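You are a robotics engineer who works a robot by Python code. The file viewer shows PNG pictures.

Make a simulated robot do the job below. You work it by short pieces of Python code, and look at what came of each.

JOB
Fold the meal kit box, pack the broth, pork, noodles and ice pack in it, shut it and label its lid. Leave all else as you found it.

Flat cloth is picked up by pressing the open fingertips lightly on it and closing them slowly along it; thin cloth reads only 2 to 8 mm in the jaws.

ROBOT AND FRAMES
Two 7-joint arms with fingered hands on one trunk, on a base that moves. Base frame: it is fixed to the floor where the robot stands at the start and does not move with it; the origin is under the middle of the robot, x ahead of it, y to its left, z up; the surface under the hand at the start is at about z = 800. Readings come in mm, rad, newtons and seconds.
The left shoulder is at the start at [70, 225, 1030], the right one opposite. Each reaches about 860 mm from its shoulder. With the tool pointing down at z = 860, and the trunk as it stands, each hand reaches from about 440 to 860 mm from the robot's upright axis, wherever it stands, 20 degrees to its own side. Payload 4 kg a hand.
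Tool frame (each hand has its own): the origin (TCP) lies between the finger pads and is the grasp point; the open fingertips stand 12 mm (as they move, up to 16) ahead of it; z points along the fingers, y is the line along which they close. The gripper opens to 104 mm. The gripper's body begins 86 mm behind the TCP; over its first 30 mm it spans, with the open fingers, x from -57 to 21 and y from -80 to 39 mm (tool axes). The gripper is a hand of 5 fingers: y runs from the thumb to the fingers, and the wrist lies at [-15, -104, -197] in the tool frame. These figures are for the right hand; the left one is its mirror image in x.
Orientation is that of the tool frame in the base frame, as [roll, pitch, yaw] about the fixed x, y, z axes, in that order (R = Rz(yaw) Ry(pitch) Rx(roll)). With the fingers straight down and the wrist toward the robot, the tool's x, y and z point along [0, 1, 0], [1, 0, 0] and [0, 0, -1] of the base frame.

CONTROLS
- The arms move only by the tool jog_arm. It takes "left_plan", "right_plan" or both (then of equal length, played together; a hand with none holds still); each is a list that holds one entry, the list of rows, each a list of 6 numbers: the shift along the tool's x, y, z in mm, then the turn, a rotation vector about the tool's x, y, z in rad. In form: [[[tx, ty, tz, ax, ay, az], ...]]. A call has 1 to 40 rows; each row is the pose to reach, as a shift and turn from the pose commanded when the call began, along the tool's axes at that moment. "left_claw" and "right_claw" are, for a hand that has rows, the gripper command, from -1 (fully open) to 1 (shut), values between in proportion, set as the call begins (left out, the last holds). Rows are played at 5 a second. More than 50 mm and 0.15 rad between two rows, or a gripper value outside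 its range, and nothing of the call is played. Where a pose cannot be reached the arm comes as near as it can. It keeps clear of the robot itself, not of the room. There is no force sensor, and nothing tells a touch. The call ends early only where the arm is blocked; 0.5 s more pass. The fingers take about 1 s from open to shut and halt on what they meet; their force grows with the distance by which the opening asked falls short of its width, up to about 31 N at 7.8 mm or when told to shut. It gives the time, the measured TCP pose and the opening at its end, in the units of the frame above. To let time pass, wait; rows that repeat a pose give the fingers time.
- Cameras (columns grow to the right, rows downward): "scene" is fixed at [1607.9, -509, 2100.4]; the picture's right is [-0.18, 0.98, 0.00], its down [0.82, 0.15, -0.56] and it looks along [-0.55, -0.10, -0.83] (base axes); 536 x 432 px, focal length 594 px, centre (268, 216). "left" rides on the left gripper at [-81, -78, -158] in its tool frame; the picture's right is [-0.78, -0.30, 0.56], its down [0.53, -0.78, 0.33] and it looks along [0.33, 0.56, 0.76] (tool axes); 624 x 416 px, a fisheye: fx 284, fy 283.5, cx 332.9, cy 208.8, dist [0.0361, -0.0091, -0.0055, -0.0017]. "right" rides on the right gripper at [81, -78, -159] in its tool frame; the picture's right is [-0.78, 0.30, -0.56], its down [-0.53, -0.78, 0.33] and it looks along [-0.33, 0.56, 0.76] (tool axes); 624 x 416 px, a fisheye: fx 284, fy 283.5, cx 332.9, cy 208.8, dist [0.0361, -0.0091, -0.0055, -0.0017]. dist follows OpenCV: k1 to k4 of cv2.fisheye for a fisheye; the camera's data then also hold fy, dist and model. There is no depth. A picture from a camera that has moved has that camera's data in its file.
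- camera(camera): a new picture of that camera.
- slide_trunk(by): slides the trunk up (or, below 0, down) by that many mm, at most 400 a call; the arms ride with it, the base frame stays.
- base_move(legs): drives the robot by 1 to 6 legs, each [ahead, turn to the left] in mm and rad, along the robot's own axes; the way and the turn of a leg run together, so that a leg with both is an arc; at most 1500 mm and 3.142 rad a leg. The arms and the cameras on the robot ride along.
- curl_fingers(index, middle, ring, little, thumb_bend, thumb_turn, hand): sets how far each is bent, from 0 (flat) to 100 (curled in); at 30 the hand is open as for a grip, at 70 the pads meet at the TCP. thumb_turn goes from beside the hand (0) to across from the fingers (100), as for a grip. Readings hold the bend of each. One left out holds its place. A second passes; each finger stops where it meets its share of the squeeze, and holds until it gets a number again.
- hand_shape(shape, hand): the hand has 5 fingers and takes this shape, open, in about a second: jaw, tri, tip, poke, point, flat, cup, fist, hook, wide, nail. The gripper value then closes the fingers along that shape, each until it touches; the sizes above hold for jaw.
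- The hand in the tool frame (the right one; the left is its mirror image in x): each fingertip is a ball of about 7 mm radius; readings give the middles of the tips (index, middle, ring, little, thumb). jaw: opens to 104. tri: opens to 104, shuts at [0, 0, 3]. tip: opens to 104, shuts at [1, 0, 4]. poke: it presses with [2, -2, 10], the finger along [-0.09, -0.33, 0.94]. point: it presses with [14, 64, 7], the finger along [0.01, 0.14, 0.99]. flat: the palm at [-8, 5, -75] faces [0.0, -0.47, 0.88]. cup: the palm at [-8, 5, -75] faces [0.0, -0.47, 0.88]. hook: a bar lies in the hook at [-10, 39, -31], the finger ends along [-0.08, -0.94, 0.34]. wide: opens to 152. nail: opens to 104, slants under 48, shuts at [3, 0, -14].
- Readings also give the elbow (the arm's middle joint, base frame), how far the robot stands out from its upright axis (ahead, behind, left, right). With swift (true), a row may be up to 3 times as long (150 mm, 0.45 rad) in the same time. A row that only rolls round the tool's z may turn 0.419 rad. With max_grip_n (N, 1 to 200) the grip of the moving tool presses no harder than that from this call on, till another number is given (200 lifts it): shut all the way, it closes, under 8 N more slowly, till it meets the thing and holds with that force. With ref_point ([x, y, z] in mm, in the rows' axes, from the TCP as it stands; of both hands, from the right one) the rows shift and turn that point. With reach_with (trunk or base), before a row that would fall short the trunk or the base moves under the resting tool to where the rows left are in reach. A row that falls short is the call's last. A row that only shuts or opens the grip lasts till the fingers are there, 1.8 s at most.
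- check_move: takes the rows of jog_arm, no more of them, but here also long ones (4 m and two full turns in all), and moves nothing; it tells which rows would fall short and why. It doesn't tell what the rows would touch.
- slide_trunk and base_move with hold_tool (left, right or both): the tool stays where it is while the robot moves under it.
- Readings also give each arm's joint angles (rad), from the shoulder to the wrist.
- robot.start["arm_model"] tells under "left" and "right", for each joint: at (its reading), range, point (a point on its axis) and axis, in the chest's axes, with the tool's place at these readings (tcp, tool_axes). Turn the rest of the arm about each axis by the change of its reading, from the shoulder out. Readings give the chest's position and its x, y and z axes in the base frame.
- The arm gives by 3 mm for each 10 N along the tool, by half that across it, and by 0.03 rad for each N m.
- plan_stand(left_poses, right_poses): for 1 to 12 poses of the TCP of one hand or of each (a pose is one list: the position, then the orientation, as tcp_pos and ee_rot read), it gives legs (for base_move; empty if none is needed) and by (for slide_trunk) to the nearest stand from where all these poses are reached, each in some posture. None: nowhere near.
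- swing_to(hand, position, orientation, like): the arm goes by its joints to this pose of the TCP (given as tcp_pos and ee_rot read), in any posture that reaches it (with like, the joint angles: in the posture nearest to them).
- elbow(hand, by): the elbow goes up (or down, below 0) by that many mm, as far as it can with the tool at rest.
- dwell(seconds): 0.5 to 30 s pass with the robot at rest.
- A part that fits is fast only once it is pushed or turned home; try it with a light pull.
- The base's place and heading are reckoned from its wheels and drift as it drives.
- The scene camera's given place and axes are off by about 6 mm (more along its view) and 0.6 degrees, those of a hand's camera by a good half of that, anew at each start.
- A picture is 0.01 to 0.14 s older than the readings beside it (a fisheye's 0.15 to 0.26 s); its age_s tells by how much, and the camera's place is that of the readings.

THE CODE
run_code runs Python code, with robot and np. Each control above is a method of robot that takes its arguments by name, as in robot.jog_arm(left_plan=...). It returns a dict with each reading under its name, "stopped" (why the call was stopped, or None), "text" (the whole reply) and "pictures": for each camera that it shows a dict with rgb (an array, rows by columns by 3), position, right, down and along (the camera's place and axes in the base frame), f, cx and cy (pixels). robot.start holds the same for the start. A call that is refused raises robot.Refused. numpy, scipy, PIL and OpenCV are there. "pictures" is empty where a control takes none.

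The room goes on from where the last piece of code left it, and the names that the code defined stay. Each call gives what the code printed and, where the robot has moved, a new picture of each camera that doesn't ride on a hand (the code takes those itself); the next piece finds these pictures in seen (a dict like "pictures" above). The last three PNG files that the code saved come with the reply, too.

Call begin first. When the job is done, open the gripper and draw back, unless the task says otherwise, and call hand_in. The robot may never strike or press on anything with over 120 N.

Request:
begin()

```text
The code runs in /workdir/runs/start0.
t: 0.0
left_tcp_pos: [498.3, -91.1, 1119.8]
left_ee_rot: [3.14, 0.001, 1.572]
left_grip_width: 103.6
left_shape: jaw
left_bend: [30.0, 30.0, 30.0, 30.0, 30.0, 97.0]
left_fingertips: [[-5.6, 58.1, 3.3], [11.9, 58.7, 3.9], [27.7, 59.3, 0.1], [43.2, 58.0, -19.1], [-0.4, -58.9, 2.2]]
left_joint angles: [1.909, -0.07, -1.031, 1.34, 1.101, -2.011, 1.218]
left_elbow: [375.9, 185.5, 1147.1]
right_tcp_pos: [379.8, -476.5, 995.1]
right_ee_rot: [3.141, -0.001, 1.573]
right_grip_width: 103.9
right_shape: jaw
right_bend: [30.0, 30.0, 30.0, 30.0, 30.0, 97.0]
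right_fingertips: [[6.0, 57.5, 2.8], [-11.2, 59.0, 4.2], [-27.4, 59.2, 0.1], [-42.9, 56.6, -19.1], [-0.1, -58.5, 1.9]]
right_joint angles: [0.789, 2.11, -0.56, 2.019, 1.948, -1.025, 0.147]
right_elbow: [-31.3, -515.4, 1154.1]
trunk travel left (down, up): [-525.0, 415.0]
robot x, y, heading: [3.0, 4.4, -0.001]
stands out: [574.0, 270.0, 308.0, 582.0]
chest position: [0.7, -0.1, 1029.3]
chest axes: [[1.0, 0.0, -0.0001], [0.0, 1.0, 0.0002], [0.0001, -0.0002, 1.0]]
at 0 s; pictures: scene
```

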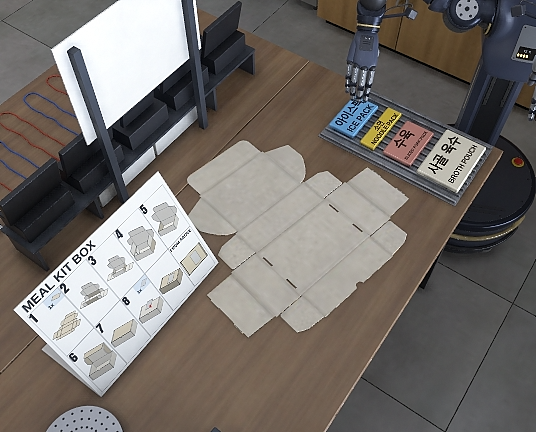

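```python
from PIL import Image
import cv2, json
print(robot.start.keys())
print(json.dumps(robot.start['arm_model']))
for c in ['scene','left','right']:
    r=robot.camera(camera=c)
    p=r['pictures'][c]
    print({k:v for k,v in p.items() if k!='rgb'})
    im=Image.fromarray(p['rgb']); im=im.resize((im.width*(3 if c=='scene' else 2),im.height*(3 if c=='scene' else 2)),Image.LANCZOS); im.save(c+'.png')
print(r['text'])
```

```text
dict_keys(['stopped', 'text', 't', 'left_tcp_pos', 'left_ee_rot', 'left_grip_width', 'left_shape', 'left_bend', 'left_fingertips', 'left_joint angles', 'left_elbow', 'right_tcp_pos', 'right_ee_rot', 'right_grip_width', 'right_shape', 'right_bend', 'right_fingertips', 'right_joint angles', 'right_elbow', 'trunk travel left (down, up)', 'robot x, y, heading', 'stands out', 'chest position', 'chest axes', 'pictures', 'arm_model'])
{"left": {"at": [1.90939, -0.06929, -1.03149, 1.34094, 1.1006, -2.0101, 1.21754], "range": [[-1.15192, 2.96706], [-0.40143, 2.56563], [-2.56563, 2.56563], [0.03491, 2.51327], [-2.86234, 2.86234], [-2.00713, 2.00713], [-3.00197, 3.00197]], "point": [[69.9, 155.2, 0.0], [69.9, 225.2, 0.0], [163.0, 218.4, 32.8], [375.8, 185.3, 118.7], [394.6, 103.6, 175.5], [393.2, -75.4, 286.8], [426.4, -75.4, 242.9]], "axis": [[0.0, -1.0, 0.0002], [-0.3323, 0.0002, 0.9432], [-0.9409, 0.0691, -0.3316], [0.2516, -0.5125, -0.821], [0.0063, 0.8491, -0.5282], [-0.7488, -0.3461, -0.5653], [-0.6025, 0.0001, 0.7981]], "slides": [false, false, false, false, false, false, false], "tcp": [497.9, -90.4, 89.7], "tool_axes": [[-0.0001, 1.0, -0.0002], [1.0, 0.0001, 0.0009], [0.0009, -0.0002, -1.0]]}, "right": {"at": [0.78871, 2.10958, -0.56112, 2.019, 1.94849, -1.02538, 0.14713], "range": [[-1.15192, 2.96706], [-0.40143, 2.56563], [-2.56563, 2.56563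], [0.03491, 2.51327], [-2.86234, 2.86234], [-2.00713, 2.00713], [-3.00197, 3.00197]], "point": [[69.9, -154.8, 0.1], [69.9, -224.8, 0.1], [33.8, -309.7, 35.9], [-31.8, -513.5, 125.1], [67.5, -518.8, 143.4], [275.7, -492.2, 163.3], [308.8, -492.2, 119.4]], "axis": [[0.0, -1.0, 0.0002], [-0.7047, -0.0002, -0.7095], [-0.364, -0.8583, 0.3617], [-0.1407, 0.4346, 0.8896], [0.9875, 0.126, 0.0946], [0.1179, -0.9892, 0.0873], [0.6017, 0.0012, -0.7987]], "slides": [false, false, false, false, false, false, false], "tcp": [380.1, -477.0, -33.9], "tool_axes": [[-0.0009, 1.0, 0.0009], [1.0, 0.0009, -0.0001], [-0.0001, 0.0009, -1.0]]}}
{'position': array([1607.9, -509. , 2100.4]), 'right': array([-0.1768,  0.9843,  0.    ]), 'down': array([ 0.816 ,  0.1466, -0.5592]), 'along': array([-0.5504, -0.0988, -0.8291]), 'f': 593.5, 'cx': 268.0, 'cy': 216.0, 'age_s': 0.025}
{'position': array([ 419.2, -171.7, 1278.6]), 'right': array([-0.2968, -0.7747, -0.5583]), 'down': array([-0.7771,  0.5359, -0.3304]), 'along': array([ 0.555 ,  0.3358, -0.7611]), 'f': 284.0, 'cx': 332.9, 'cy': 208.8, 'fy': 283.5, 'dist': array([ 0.0361, -0.0091, -0.0055, -0.0017]), 'model': 'fisheye', 'age_s': 0.183}
{'position': array([ 301.6, -396.1, 1155. ]), 'right': array([ 0.2968, -0.7771,  0.5549]), 'down': array([-0.7768, -0.5345, -0.3331]), 'along': array([ 0.5555, -0.3322, -0.7623]), 'f': 284.0, 'cx': 332.9, 'cy': 208.8, 'fy': 283.5, 'dist': array([ 0.0361, -0.0091, -0.0055, -0.0017]), 'model': 'fisheye', 'age_s': 0.182}
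taken
at 0 s; pictures: scene.png, left.png, right.png
```

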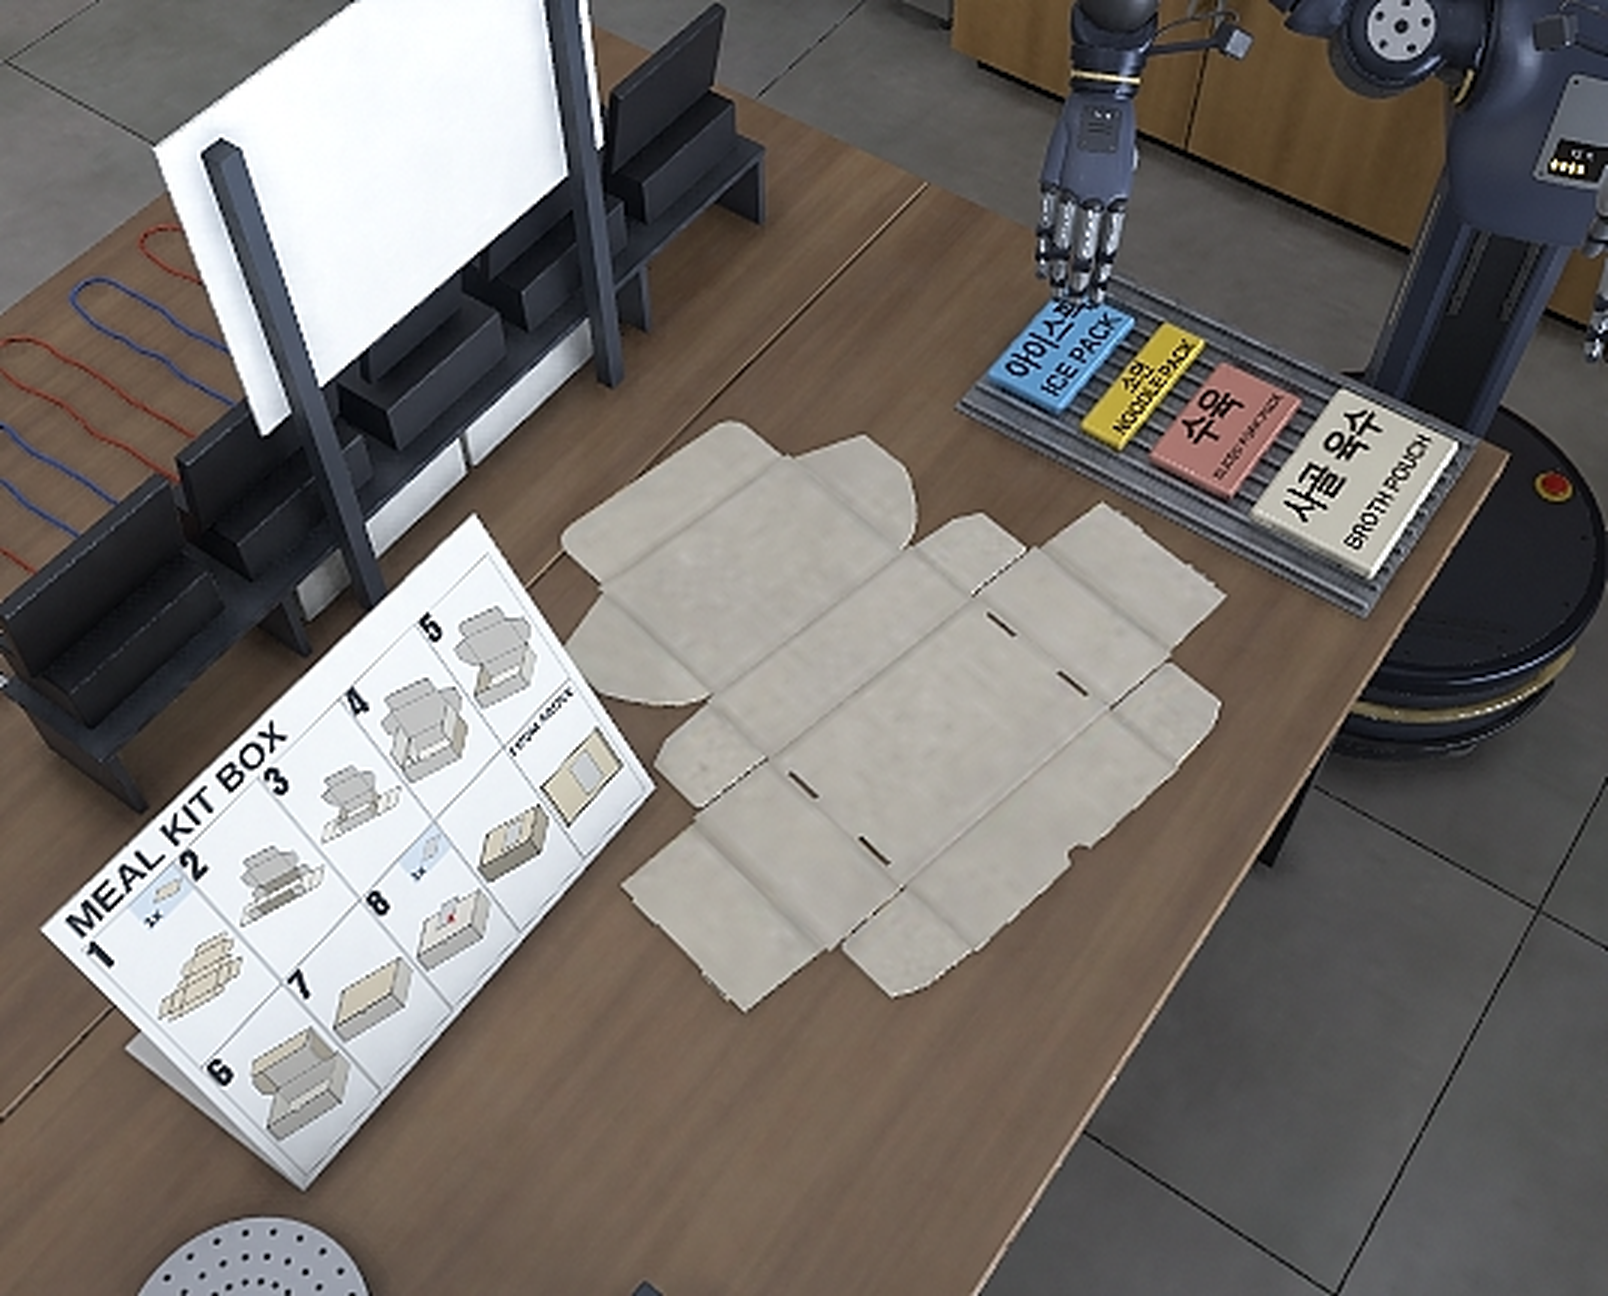

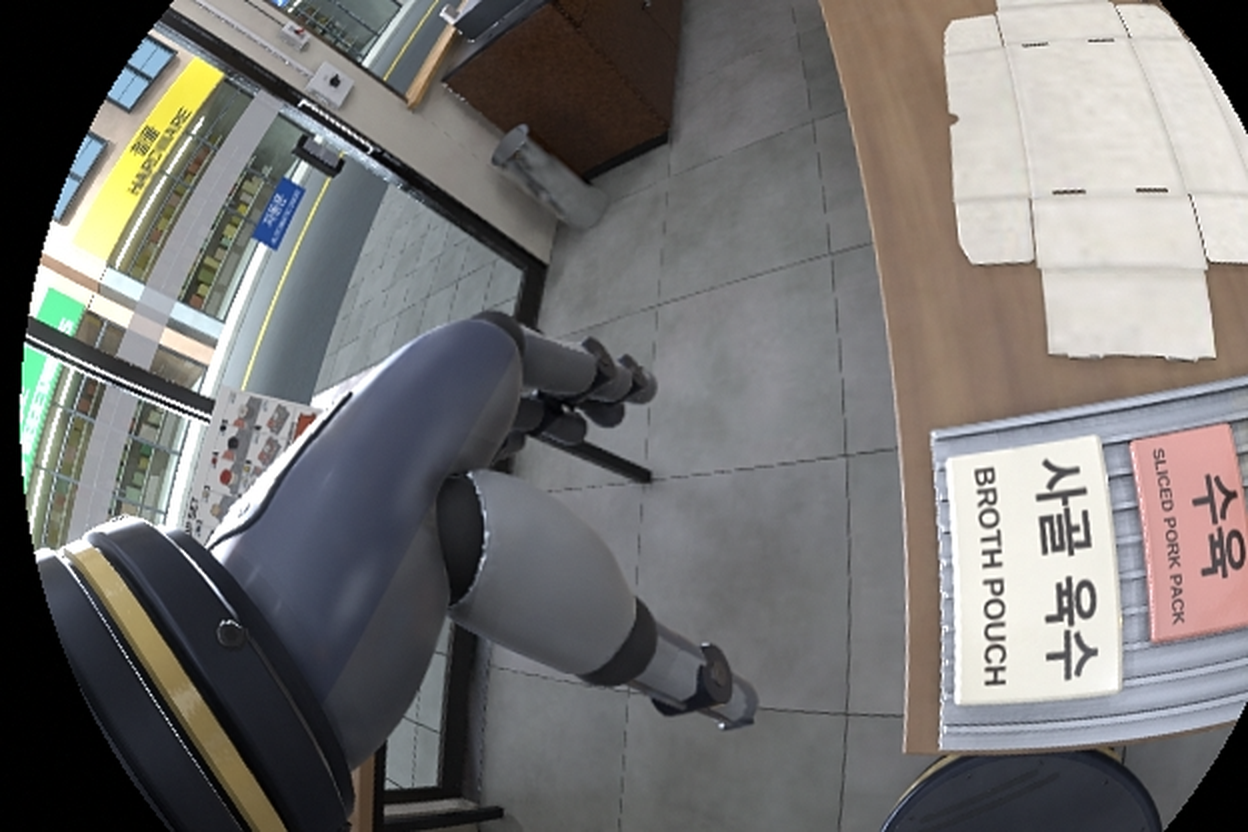

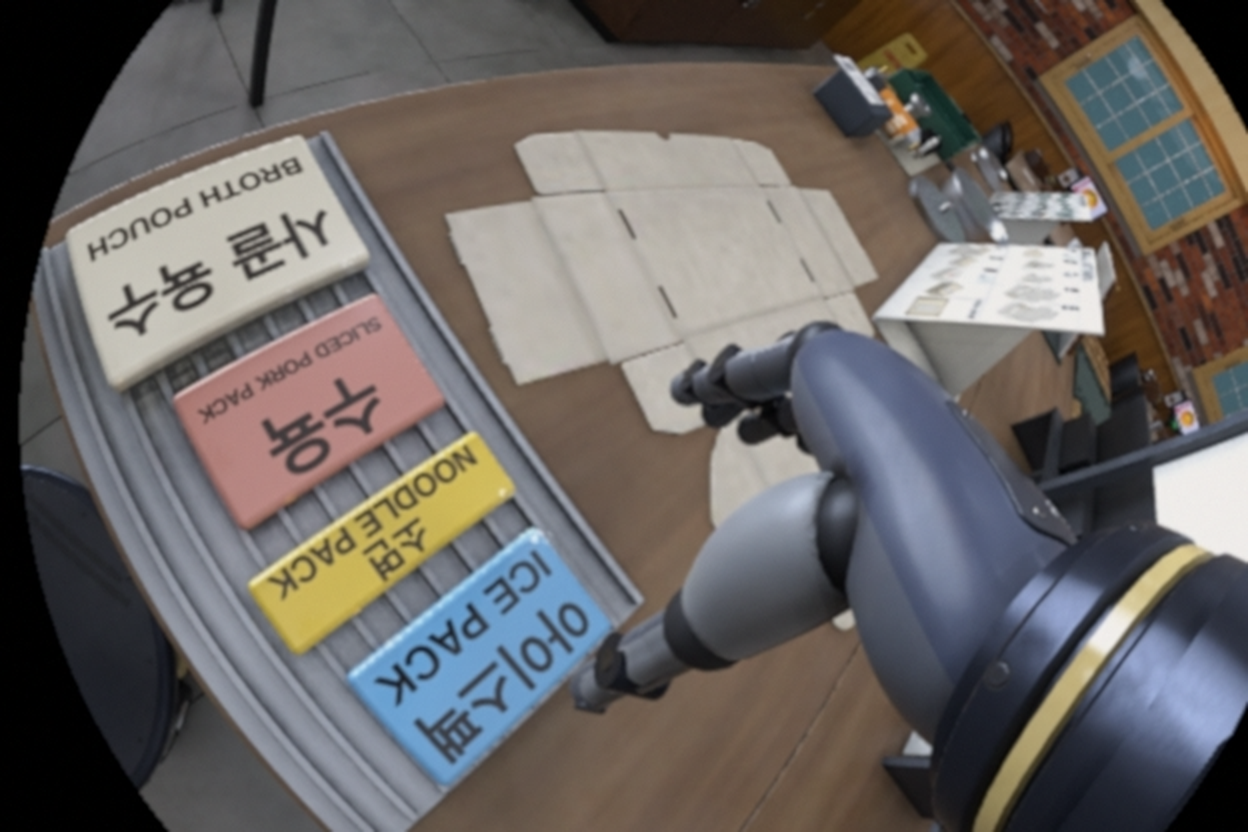

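```python
from scipy.spatial.transform import Rotation as Rot
np.set_printoptions(precision=1, suppress=True, linewidth=160)
def ray(p,u,v):
    if p.get('model')=='fisheye':
        x=(u-p['cx'])/p['f']; y=(v-p['cy'])/p['fy']; td=np.hypot(x,y); k=p['dist']; th=td
        for i in range(20):
            th=td/(1+k[0]*th**2+k[1]*th**4+k[2]*th**6+k[3]*th**8)
        s=np.sin(th)/max(td,1e-9); d=np.array([x*s,y*s,np.cos(th)])
    else:
        d=np.array([(u-p['cx'])/p['f'],(v-p['cy'])/p['f'],1.0])
    w=d[0]*np.array(p['right'])+d[1]*np.array(p['down'])+d[2]*np.array(p['along'])
    return w/np.linalg.norm(w)
def hit(p,u,v,z=800):
    d=ray(p,u,v); o=np.array(p['position']); return o+d*(z-o[2])/d[2]
def proj(p,P):
    P=np.atleast_2d(np.array(P,float))-np.array(p['position'])
    x=P@np.array(p['right']); y=P@np.array(p['down']); z=P@np.array(p['along'])
    if p.get('model')=='fisheye':
        r=np.hypot(x,y); th=np.arctan2(r,z); k=p['dist']
        td=th*(1+k[0]*th**2+k[1]*th**4+k[2]*th**6+k[3]*th**8)
        td=np.where(th<1.5,td,99)
        return np.stack([p['cx']+p['f']*td*x/np.maximum(r,1e-9),p['cy']+p['fy']*td*y/np.maximum(r,1e-9)],-1)
    return np.stack([p['cx']+p['f']*x/z,p['cy']+p['f']*y/z],-1)
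def cam(c):
    return robot.camera(camera=c)['pictures'][c]
def ortho(p,x0,x1,y0,y1,z=800,s=1.5,name=None,grid=50):
    # picture: right=+x, up=+y
    xs=np.arange(x0,x1,1/s); ys=np.arange(y1,y0,-1/s)
    X,Y=np.meshgrid(xs,ys); P=np.stack([X.ravel(),Y.ravel(),np.full(X.size,z)],-1)
    uv=proj(p,P).astype(np.float32)
    im=cv2.remap(p['rgb'],uv[:,0].reshape(X.shape),uv[:,1].reshape(X.shape),cv2.INTER_CUBIC)
    im=np.ascontiguousarray(im)
    if grid:
        ov=im.copy()
        for x in range(int(np.ceil(x0/grid)*grid),int(x1),grid):
            cv2.line(ov,(int((x-x0)*s),0),(int((x-x0)*s),im.shape[0]),(0,255,255),1)
        for y in range(int(np.ceil(y0/grid)*grid),int(y1),grid):
            cv2.line(ov,(0,int((y1-y)*s)),(im.shape[1],int((y1-y)*s)),(0,255,255),1)
        im=cv2.addWeighted(ov,0.3,im,0.7,0)
        for x in range(int(np.ceil(x0/grid)*grid),int(x1),grid):
            cv2.putText(im,str(x),(int((x-x0)*s)+2,12),0,0.4,(255,255,0),1)
        for y in range(int(np.ceil(y0/grid)*grid),int(y1),grid):
            cv2.putText(im,str(y),(2,int((y1-y)*s)-2),0,0.4,(255,255,0),1)
    if name: Image.fromarray(im).save(name)
    return im
S0=cam('scene'); L0=cam('left'); R0=cam('right')
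ortho(S0,150,1600,-900,0,s=1.1,name='o.png')
ortho(L0,200,1300,-700,0,s=1.2,name='o2.png')
ortho(R0,200,1300,-700,0,s=1.2,name='o3.png')
```

```text
at 0 s; pictures: o.png, o2.png, o3.png
```

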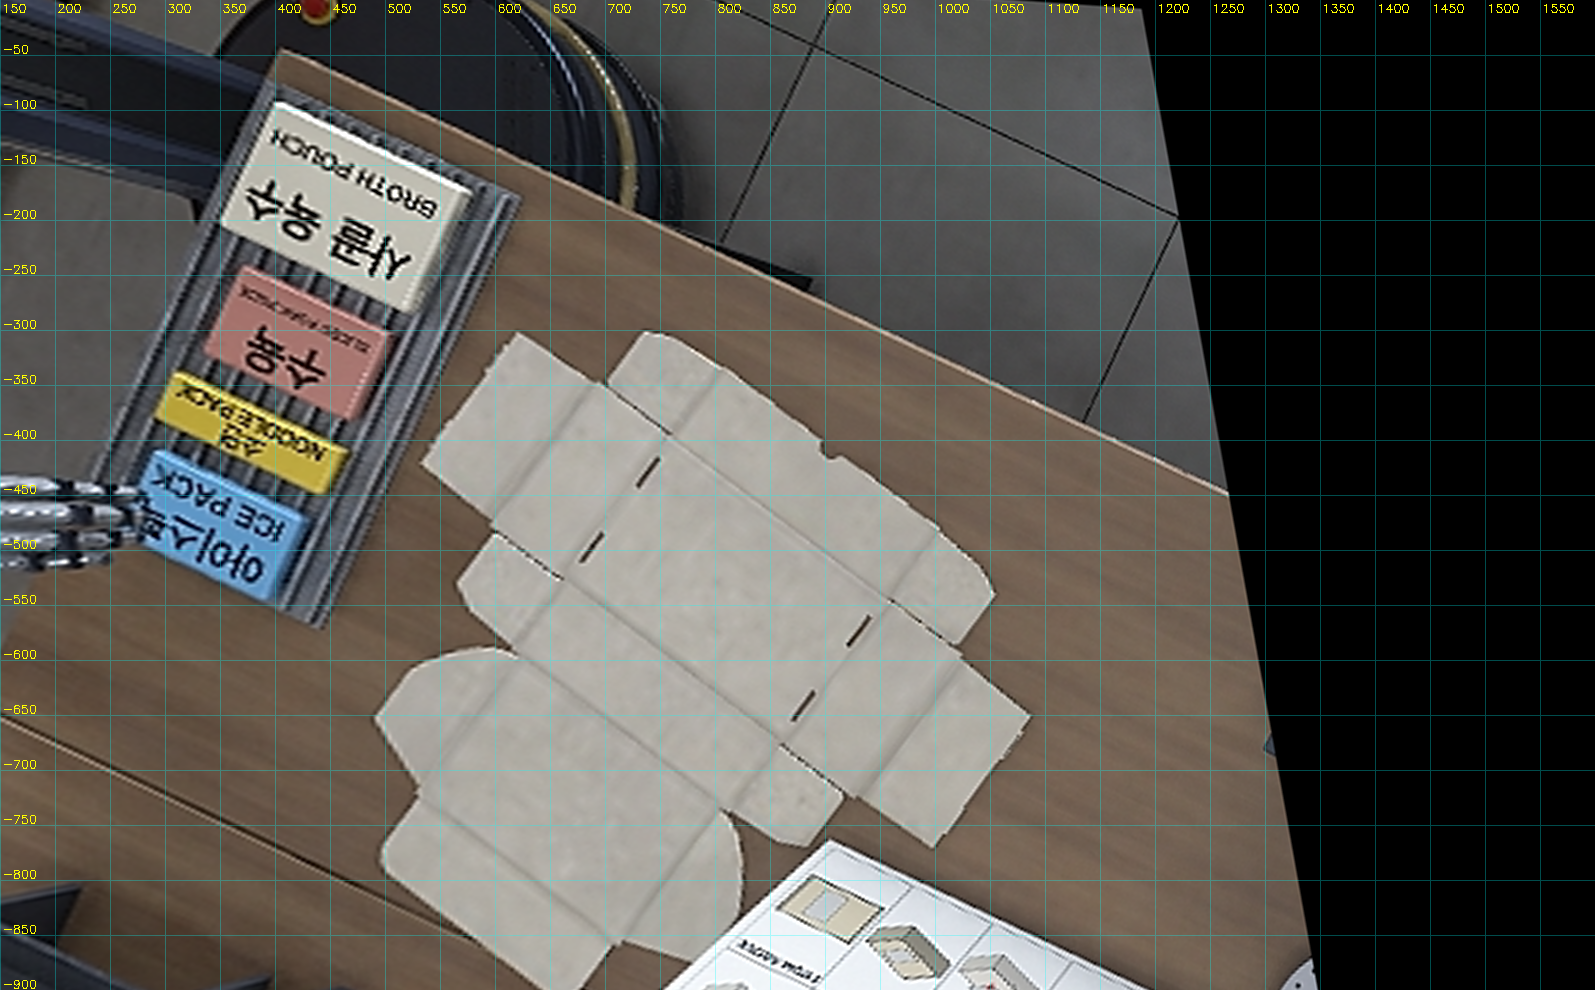

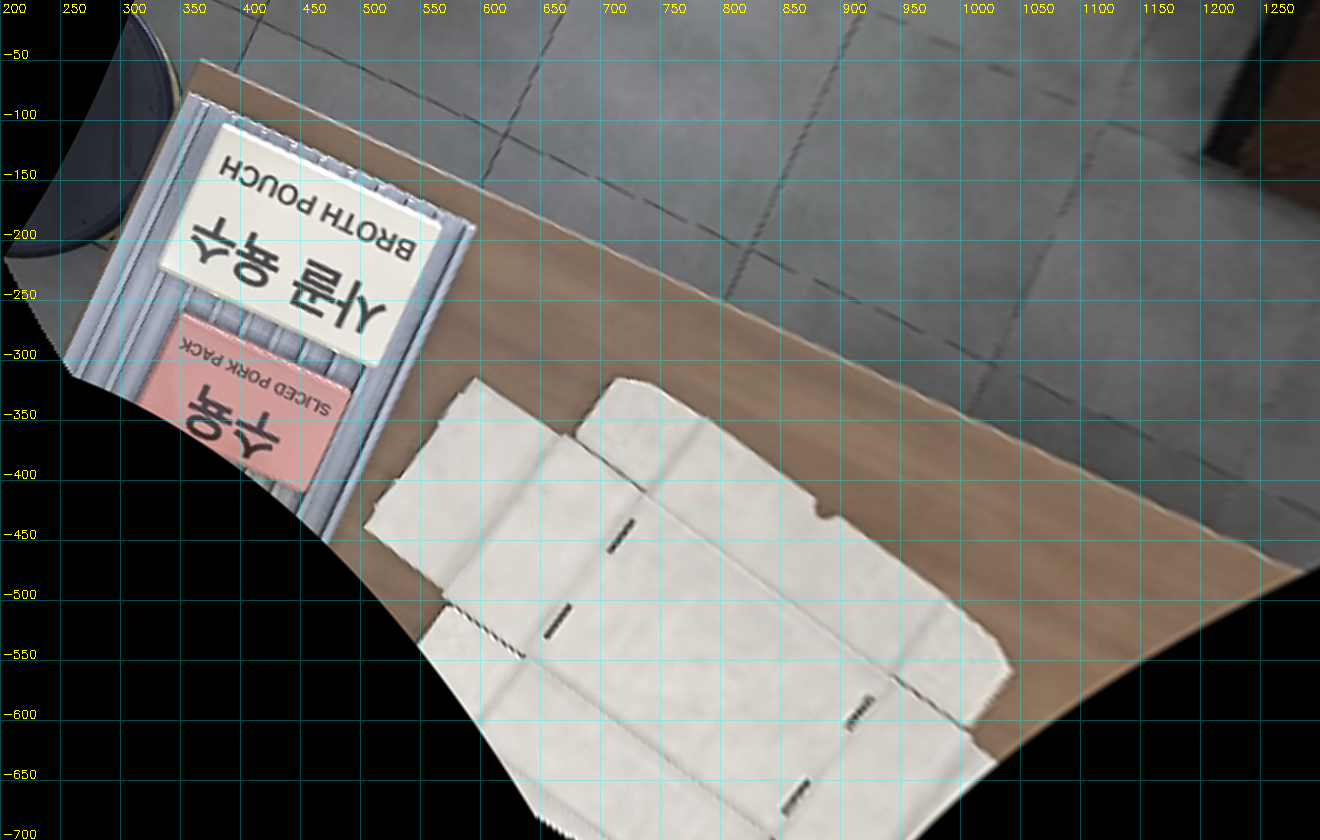

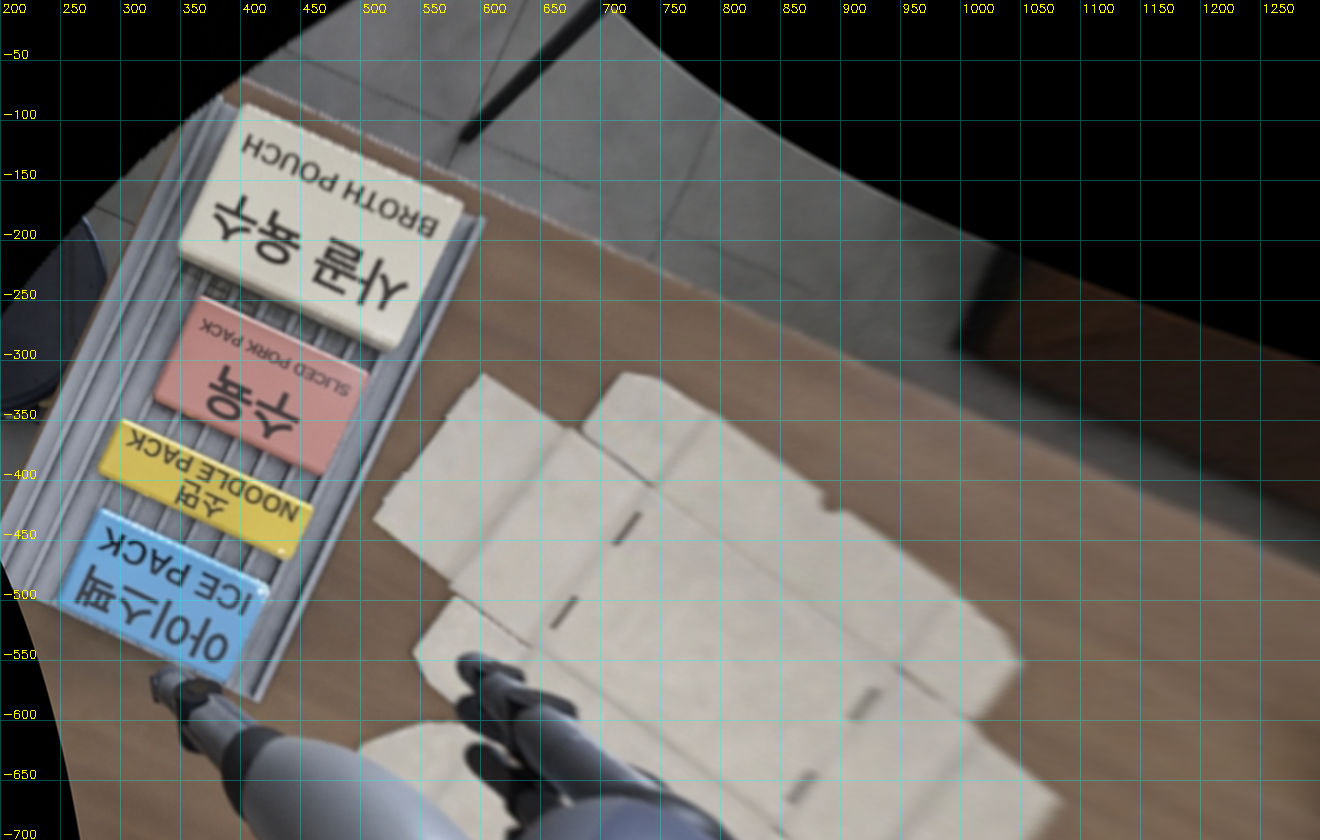

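```python
ortho(L0,-800,3000,-1200,2200,z=0,s=0.35,name='o2.png',grid=200)
ortho(R0,-800,3000,-1200,2200,z=0,s=0.35,name='o3.png',grid=200)
src=np.float32([[40,930],[474,513],[656,790],[303,1190]])/3-1/3
M=cv2.getPerspectiveTransform(src,np.float32([[0,0],[1400,0],[1400,990],[0,990]]))
Image.fromarray(cv2.warpPerspective(S0['rgb'],M,(1400,990),flags=cv2.INTER_CUBIC)).save('card.png')
```

```text
at 0 s; pictures: o2.png, o3.png, card.png
```

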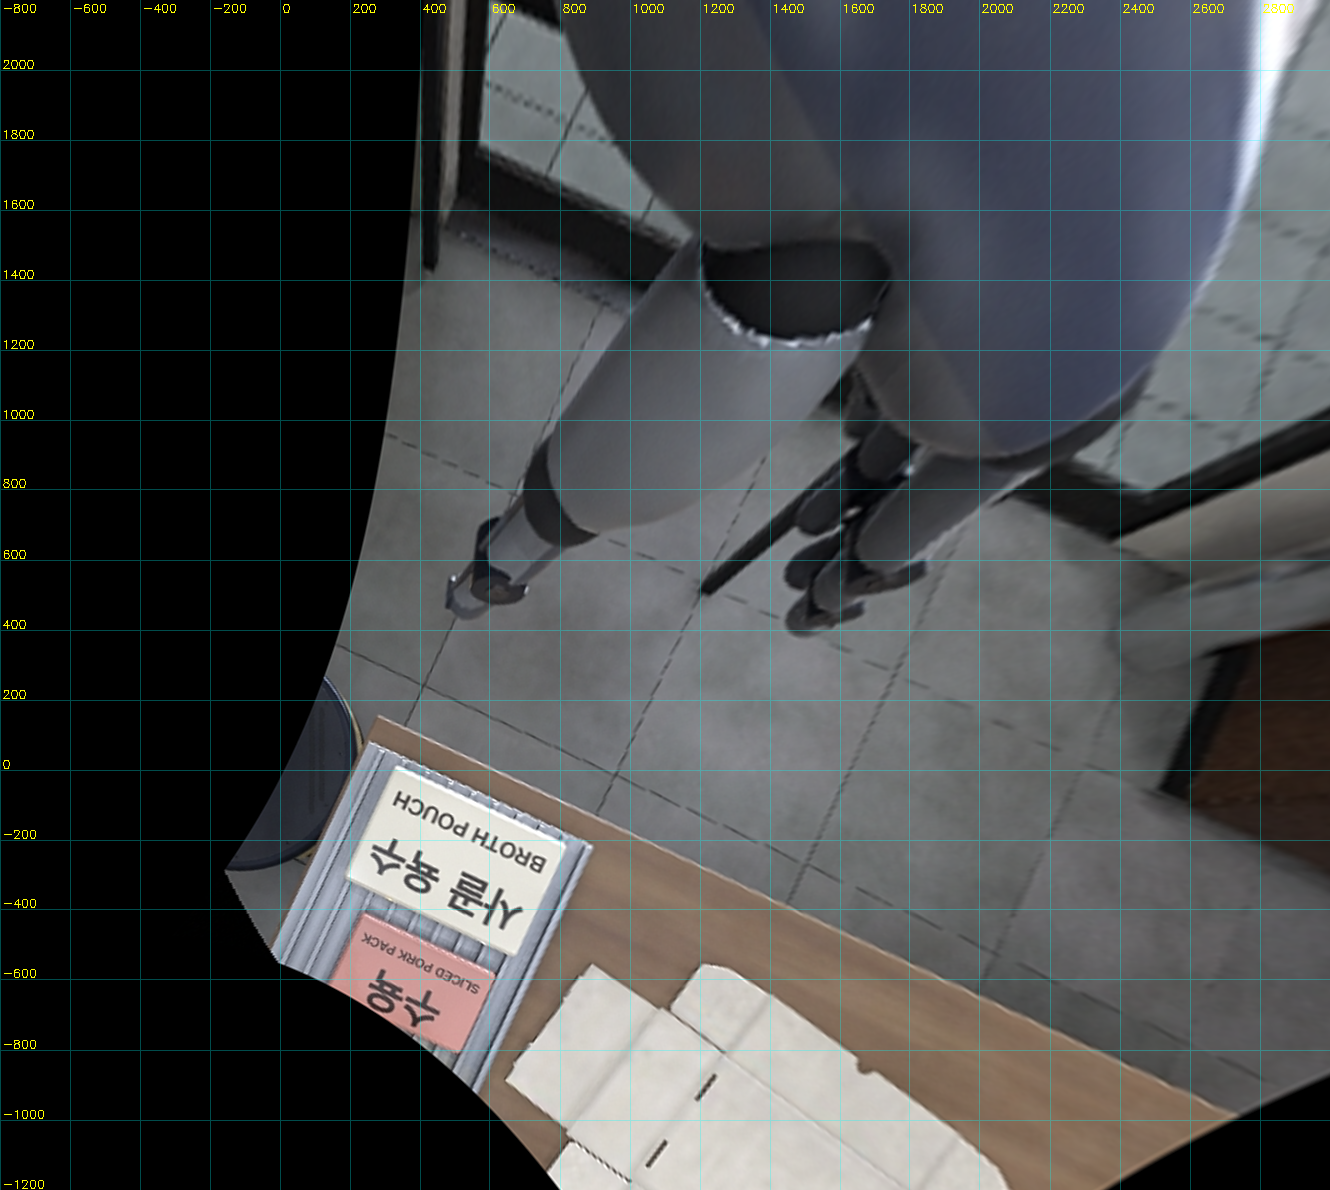

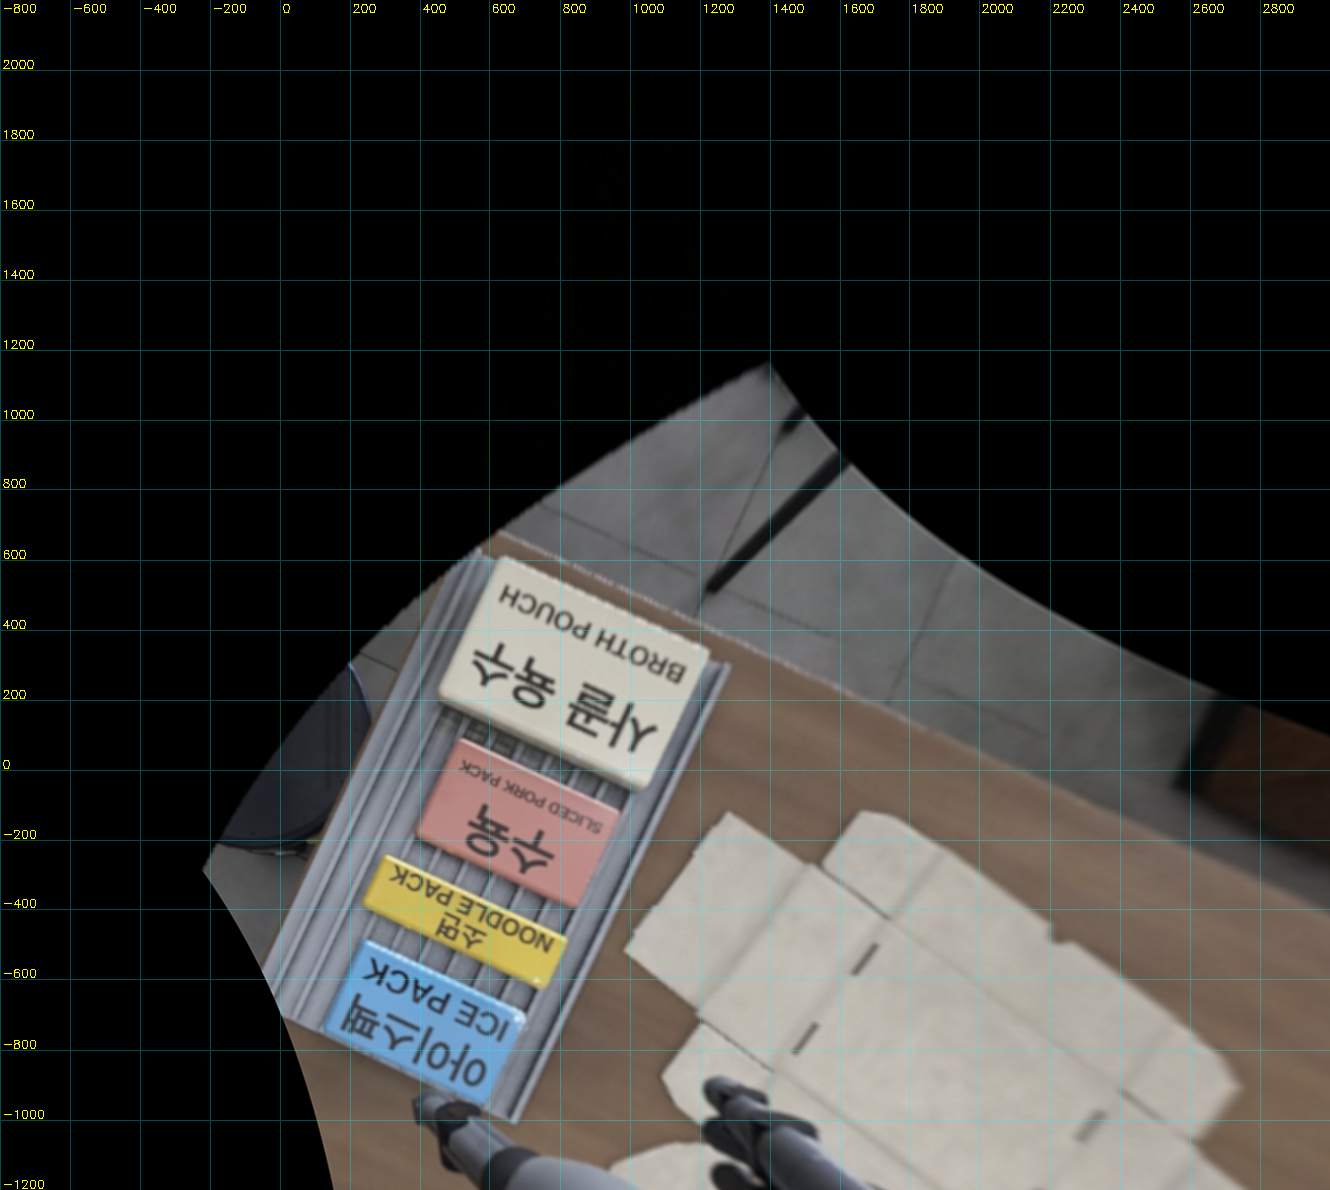

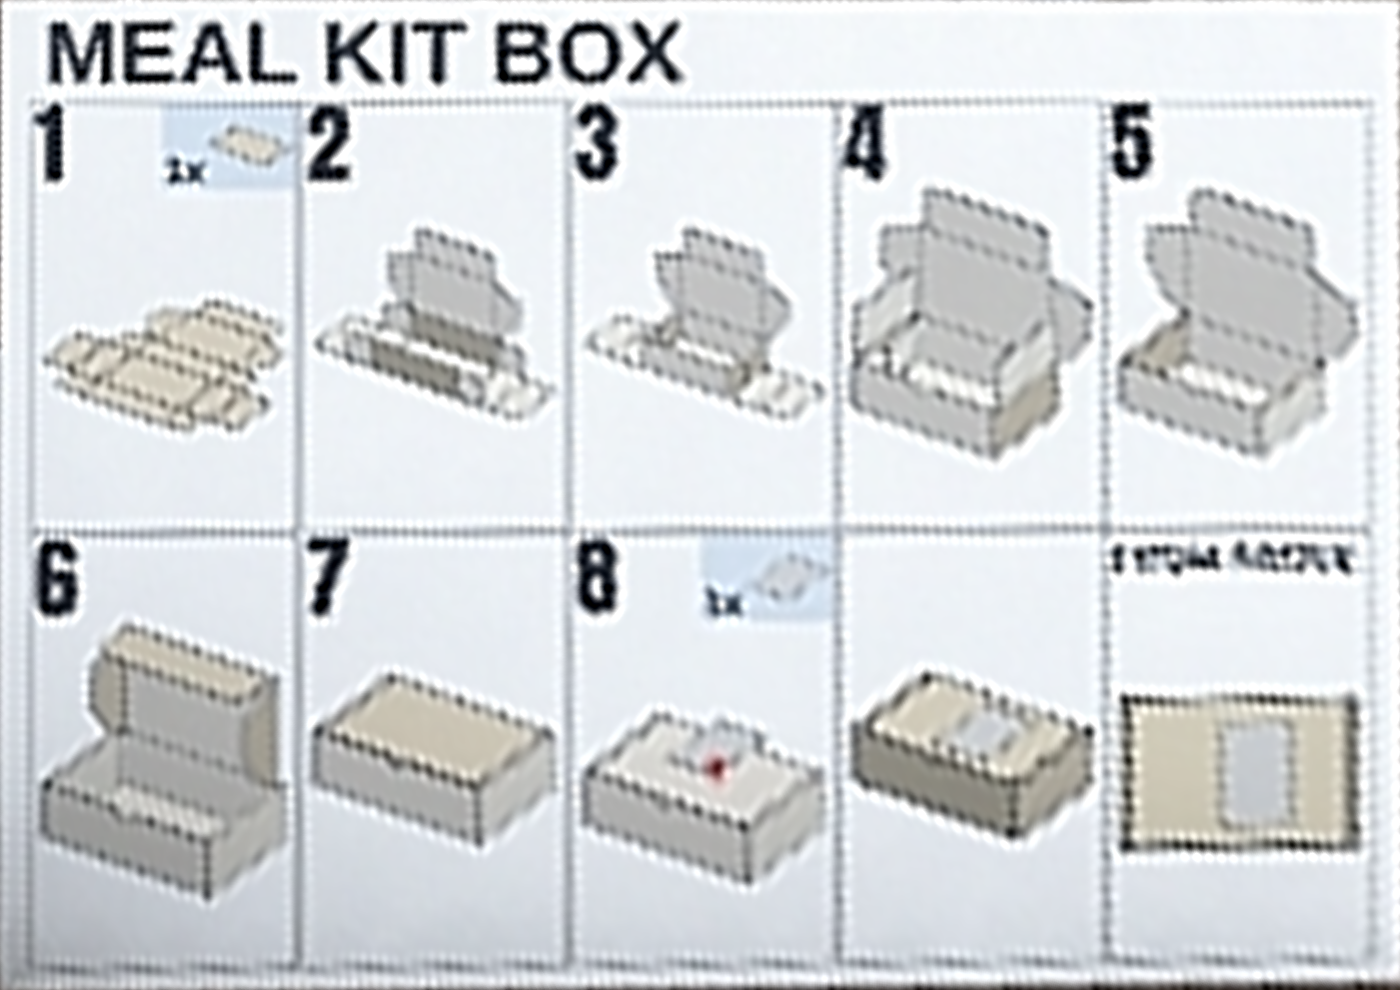

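```python
ST=None
def upd(r):
    global ST
    if 'left_tcp_pos' in r: ST=r
    if r.get('stopped'): print('STOPPED:',r['stopped'])
    return r
def sv(p,name,k=2):
    im=Image.fromarray(p['rgb']); im.resize((int(im.width*k),int(im.height*k)),Image.LANCZOS).save(name)
print(hit(S0,1270/3,865/3,0))
r=upd(robot.slide_trunk(by=150))
r=upd(robot.base_move(legs=[[0,0.916]]))
print(r['text'])
L=cam('left'); R=cam('right'); sv(L,'left.png'); sv(R,'right.png')
```

```text
[443.9 -95.4   0. ]
t: 5.8
left_tcp_pos: [373.1, 341.4, 1269.5]
left_ee_rot: [3.141, -0.002, 2.494]
left_grip_width: 103.6
left_shape: jaw
left_bend: [30.0, 30.0, 30.0, 30.0, 30.0, 97.0]
left_fingertips: [[-5.6, 58.1, 3.3], [11.9, 58.7, 3.9], [27.7, 59.3, 0.1], [43.2, 58.0, -19.1], [-0.4, -58.9, 2.2]]
left_joint angles: [1.909, -0.07, -1.03, 1.34, 1.1, -2.012, 1.216]
left_elbow: [80.3, 411.1, 1298.6]
right_tcp_pos: [609.6, 15.8, 1144.9]
right_ee_rot: [-3.14, -0.002, 2.495]
right_grip_width: 103.9
right_shape: jaw
right_bend: [30.0, 30.0, 30.0, 30.0, 30.0, 97.0]
right_fingertips: [[6.0, 57.5, 2.8], [-11.2, 59.0, 4.2], [-27.4, 59.2, 0.1], [-42.9, 56.6, -19.1], [-0.1, -58.5, 1.9]]
right_joint angles: [0.789, 2.108, -0.56, 2.019, 1.948, -1.026, 0.148]
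right_elbow: [390.4, -336.5, 1306.1]
trunk travel left (down, up): [-675.0, 265.0]
robot x, y, heading: [-1.0, -0.6, 0.921]
stands out: [574.0, 270.0, 308.0, 583.0]
chest position: [0.8, 0.6, 1178.6]
chest axes: [[0.6035, 0.7974, 0.0], [-0.7974, 0.6035, 0.0004], [0.0003, -0.0003, 1.0]]
at 6 s; pictures: scene, left.png, right.png
```

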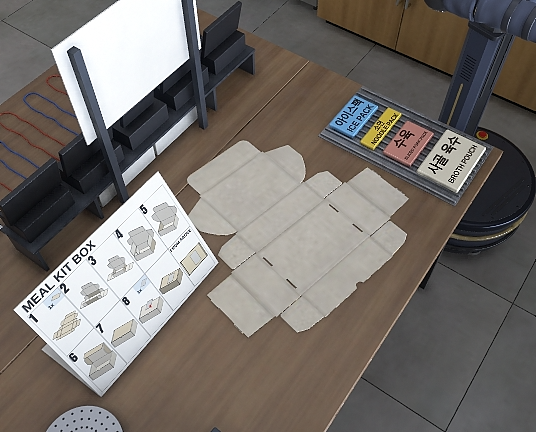

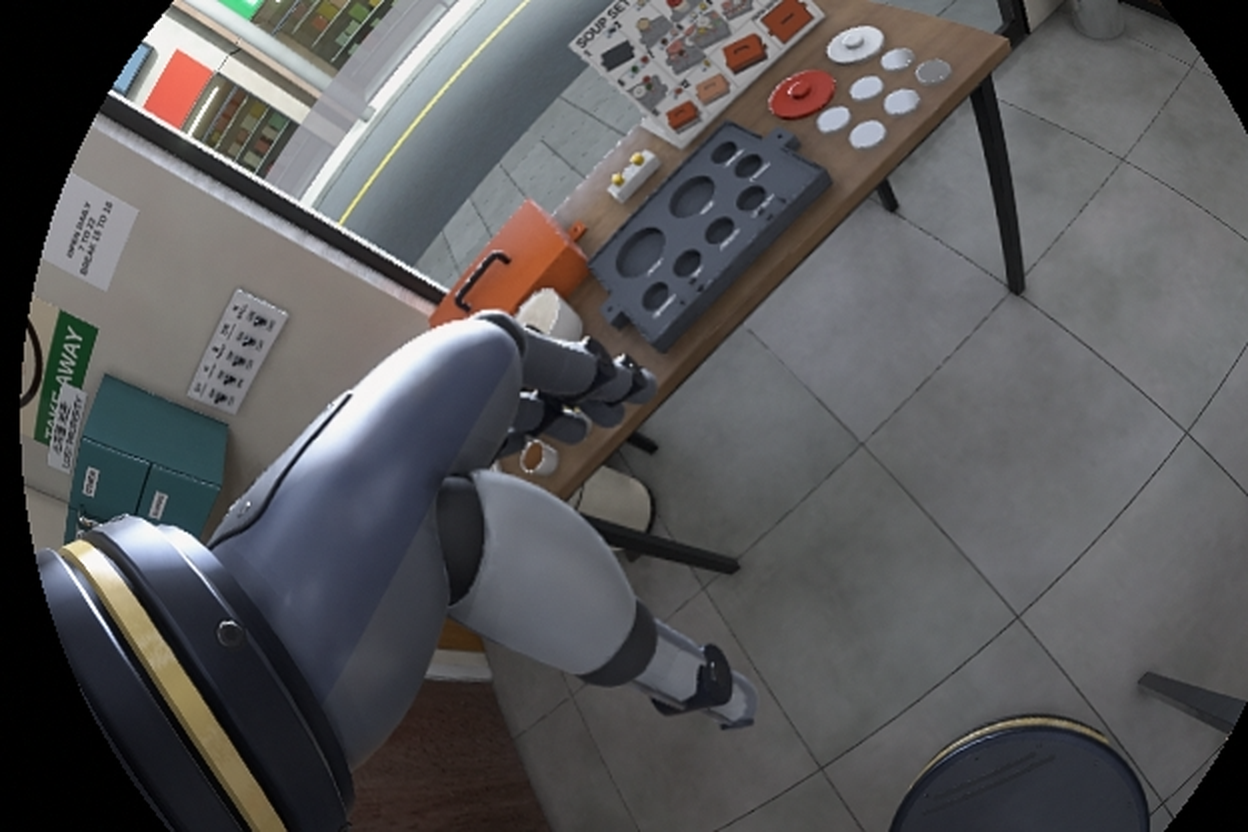

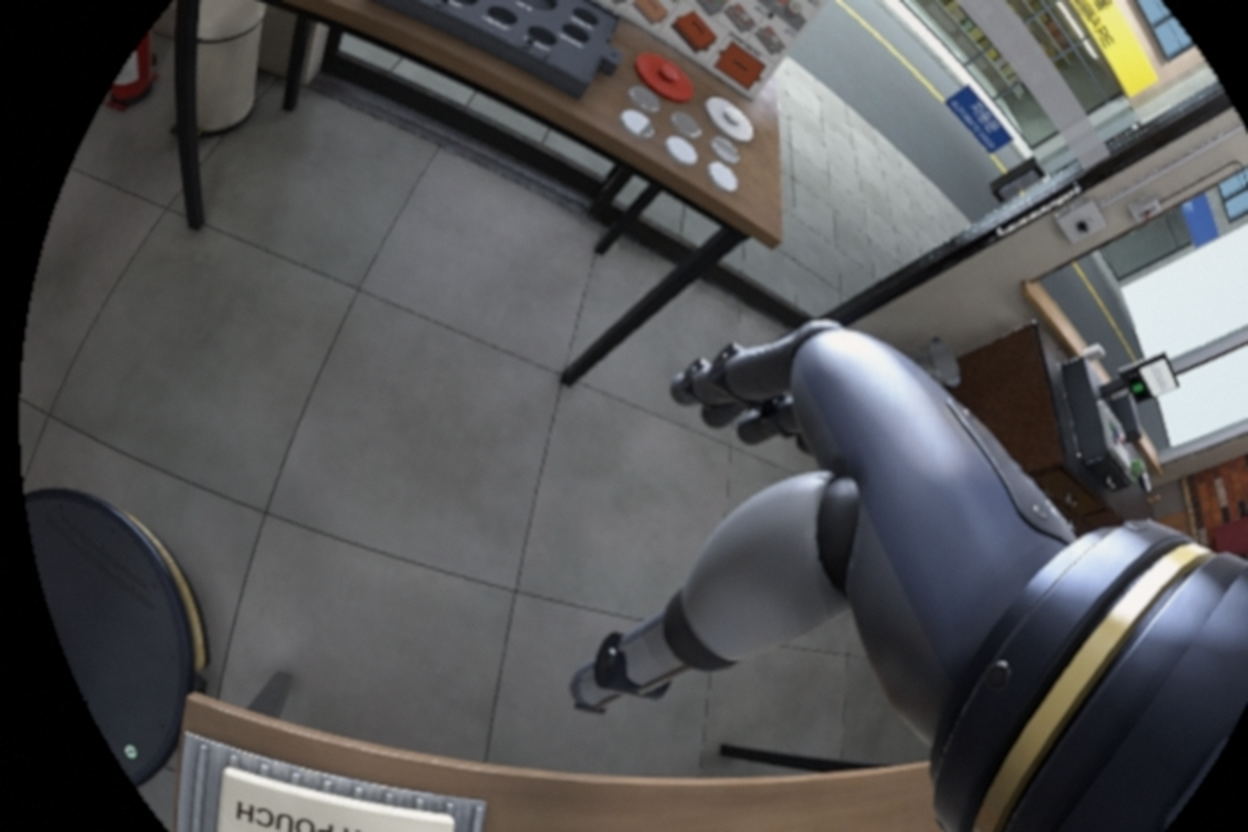

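```python
r=upd(robot.base_move(legs=[[330,0],[329,-1.358]]))
print(r['robot x, y, heading'])
r=upd(robot.base_move(legs=[[640,0]]))
print(r['robot x, y, heading'])
L=cam('left'); R=cam('right'); sv(L,'left.png'); sv(R,'right.png')
```

```text
[491.7, 328.6, -0.489]
[1047.8, 27.0, -0.489]
at 16 s; pictures: scene, left.png, right.png
```

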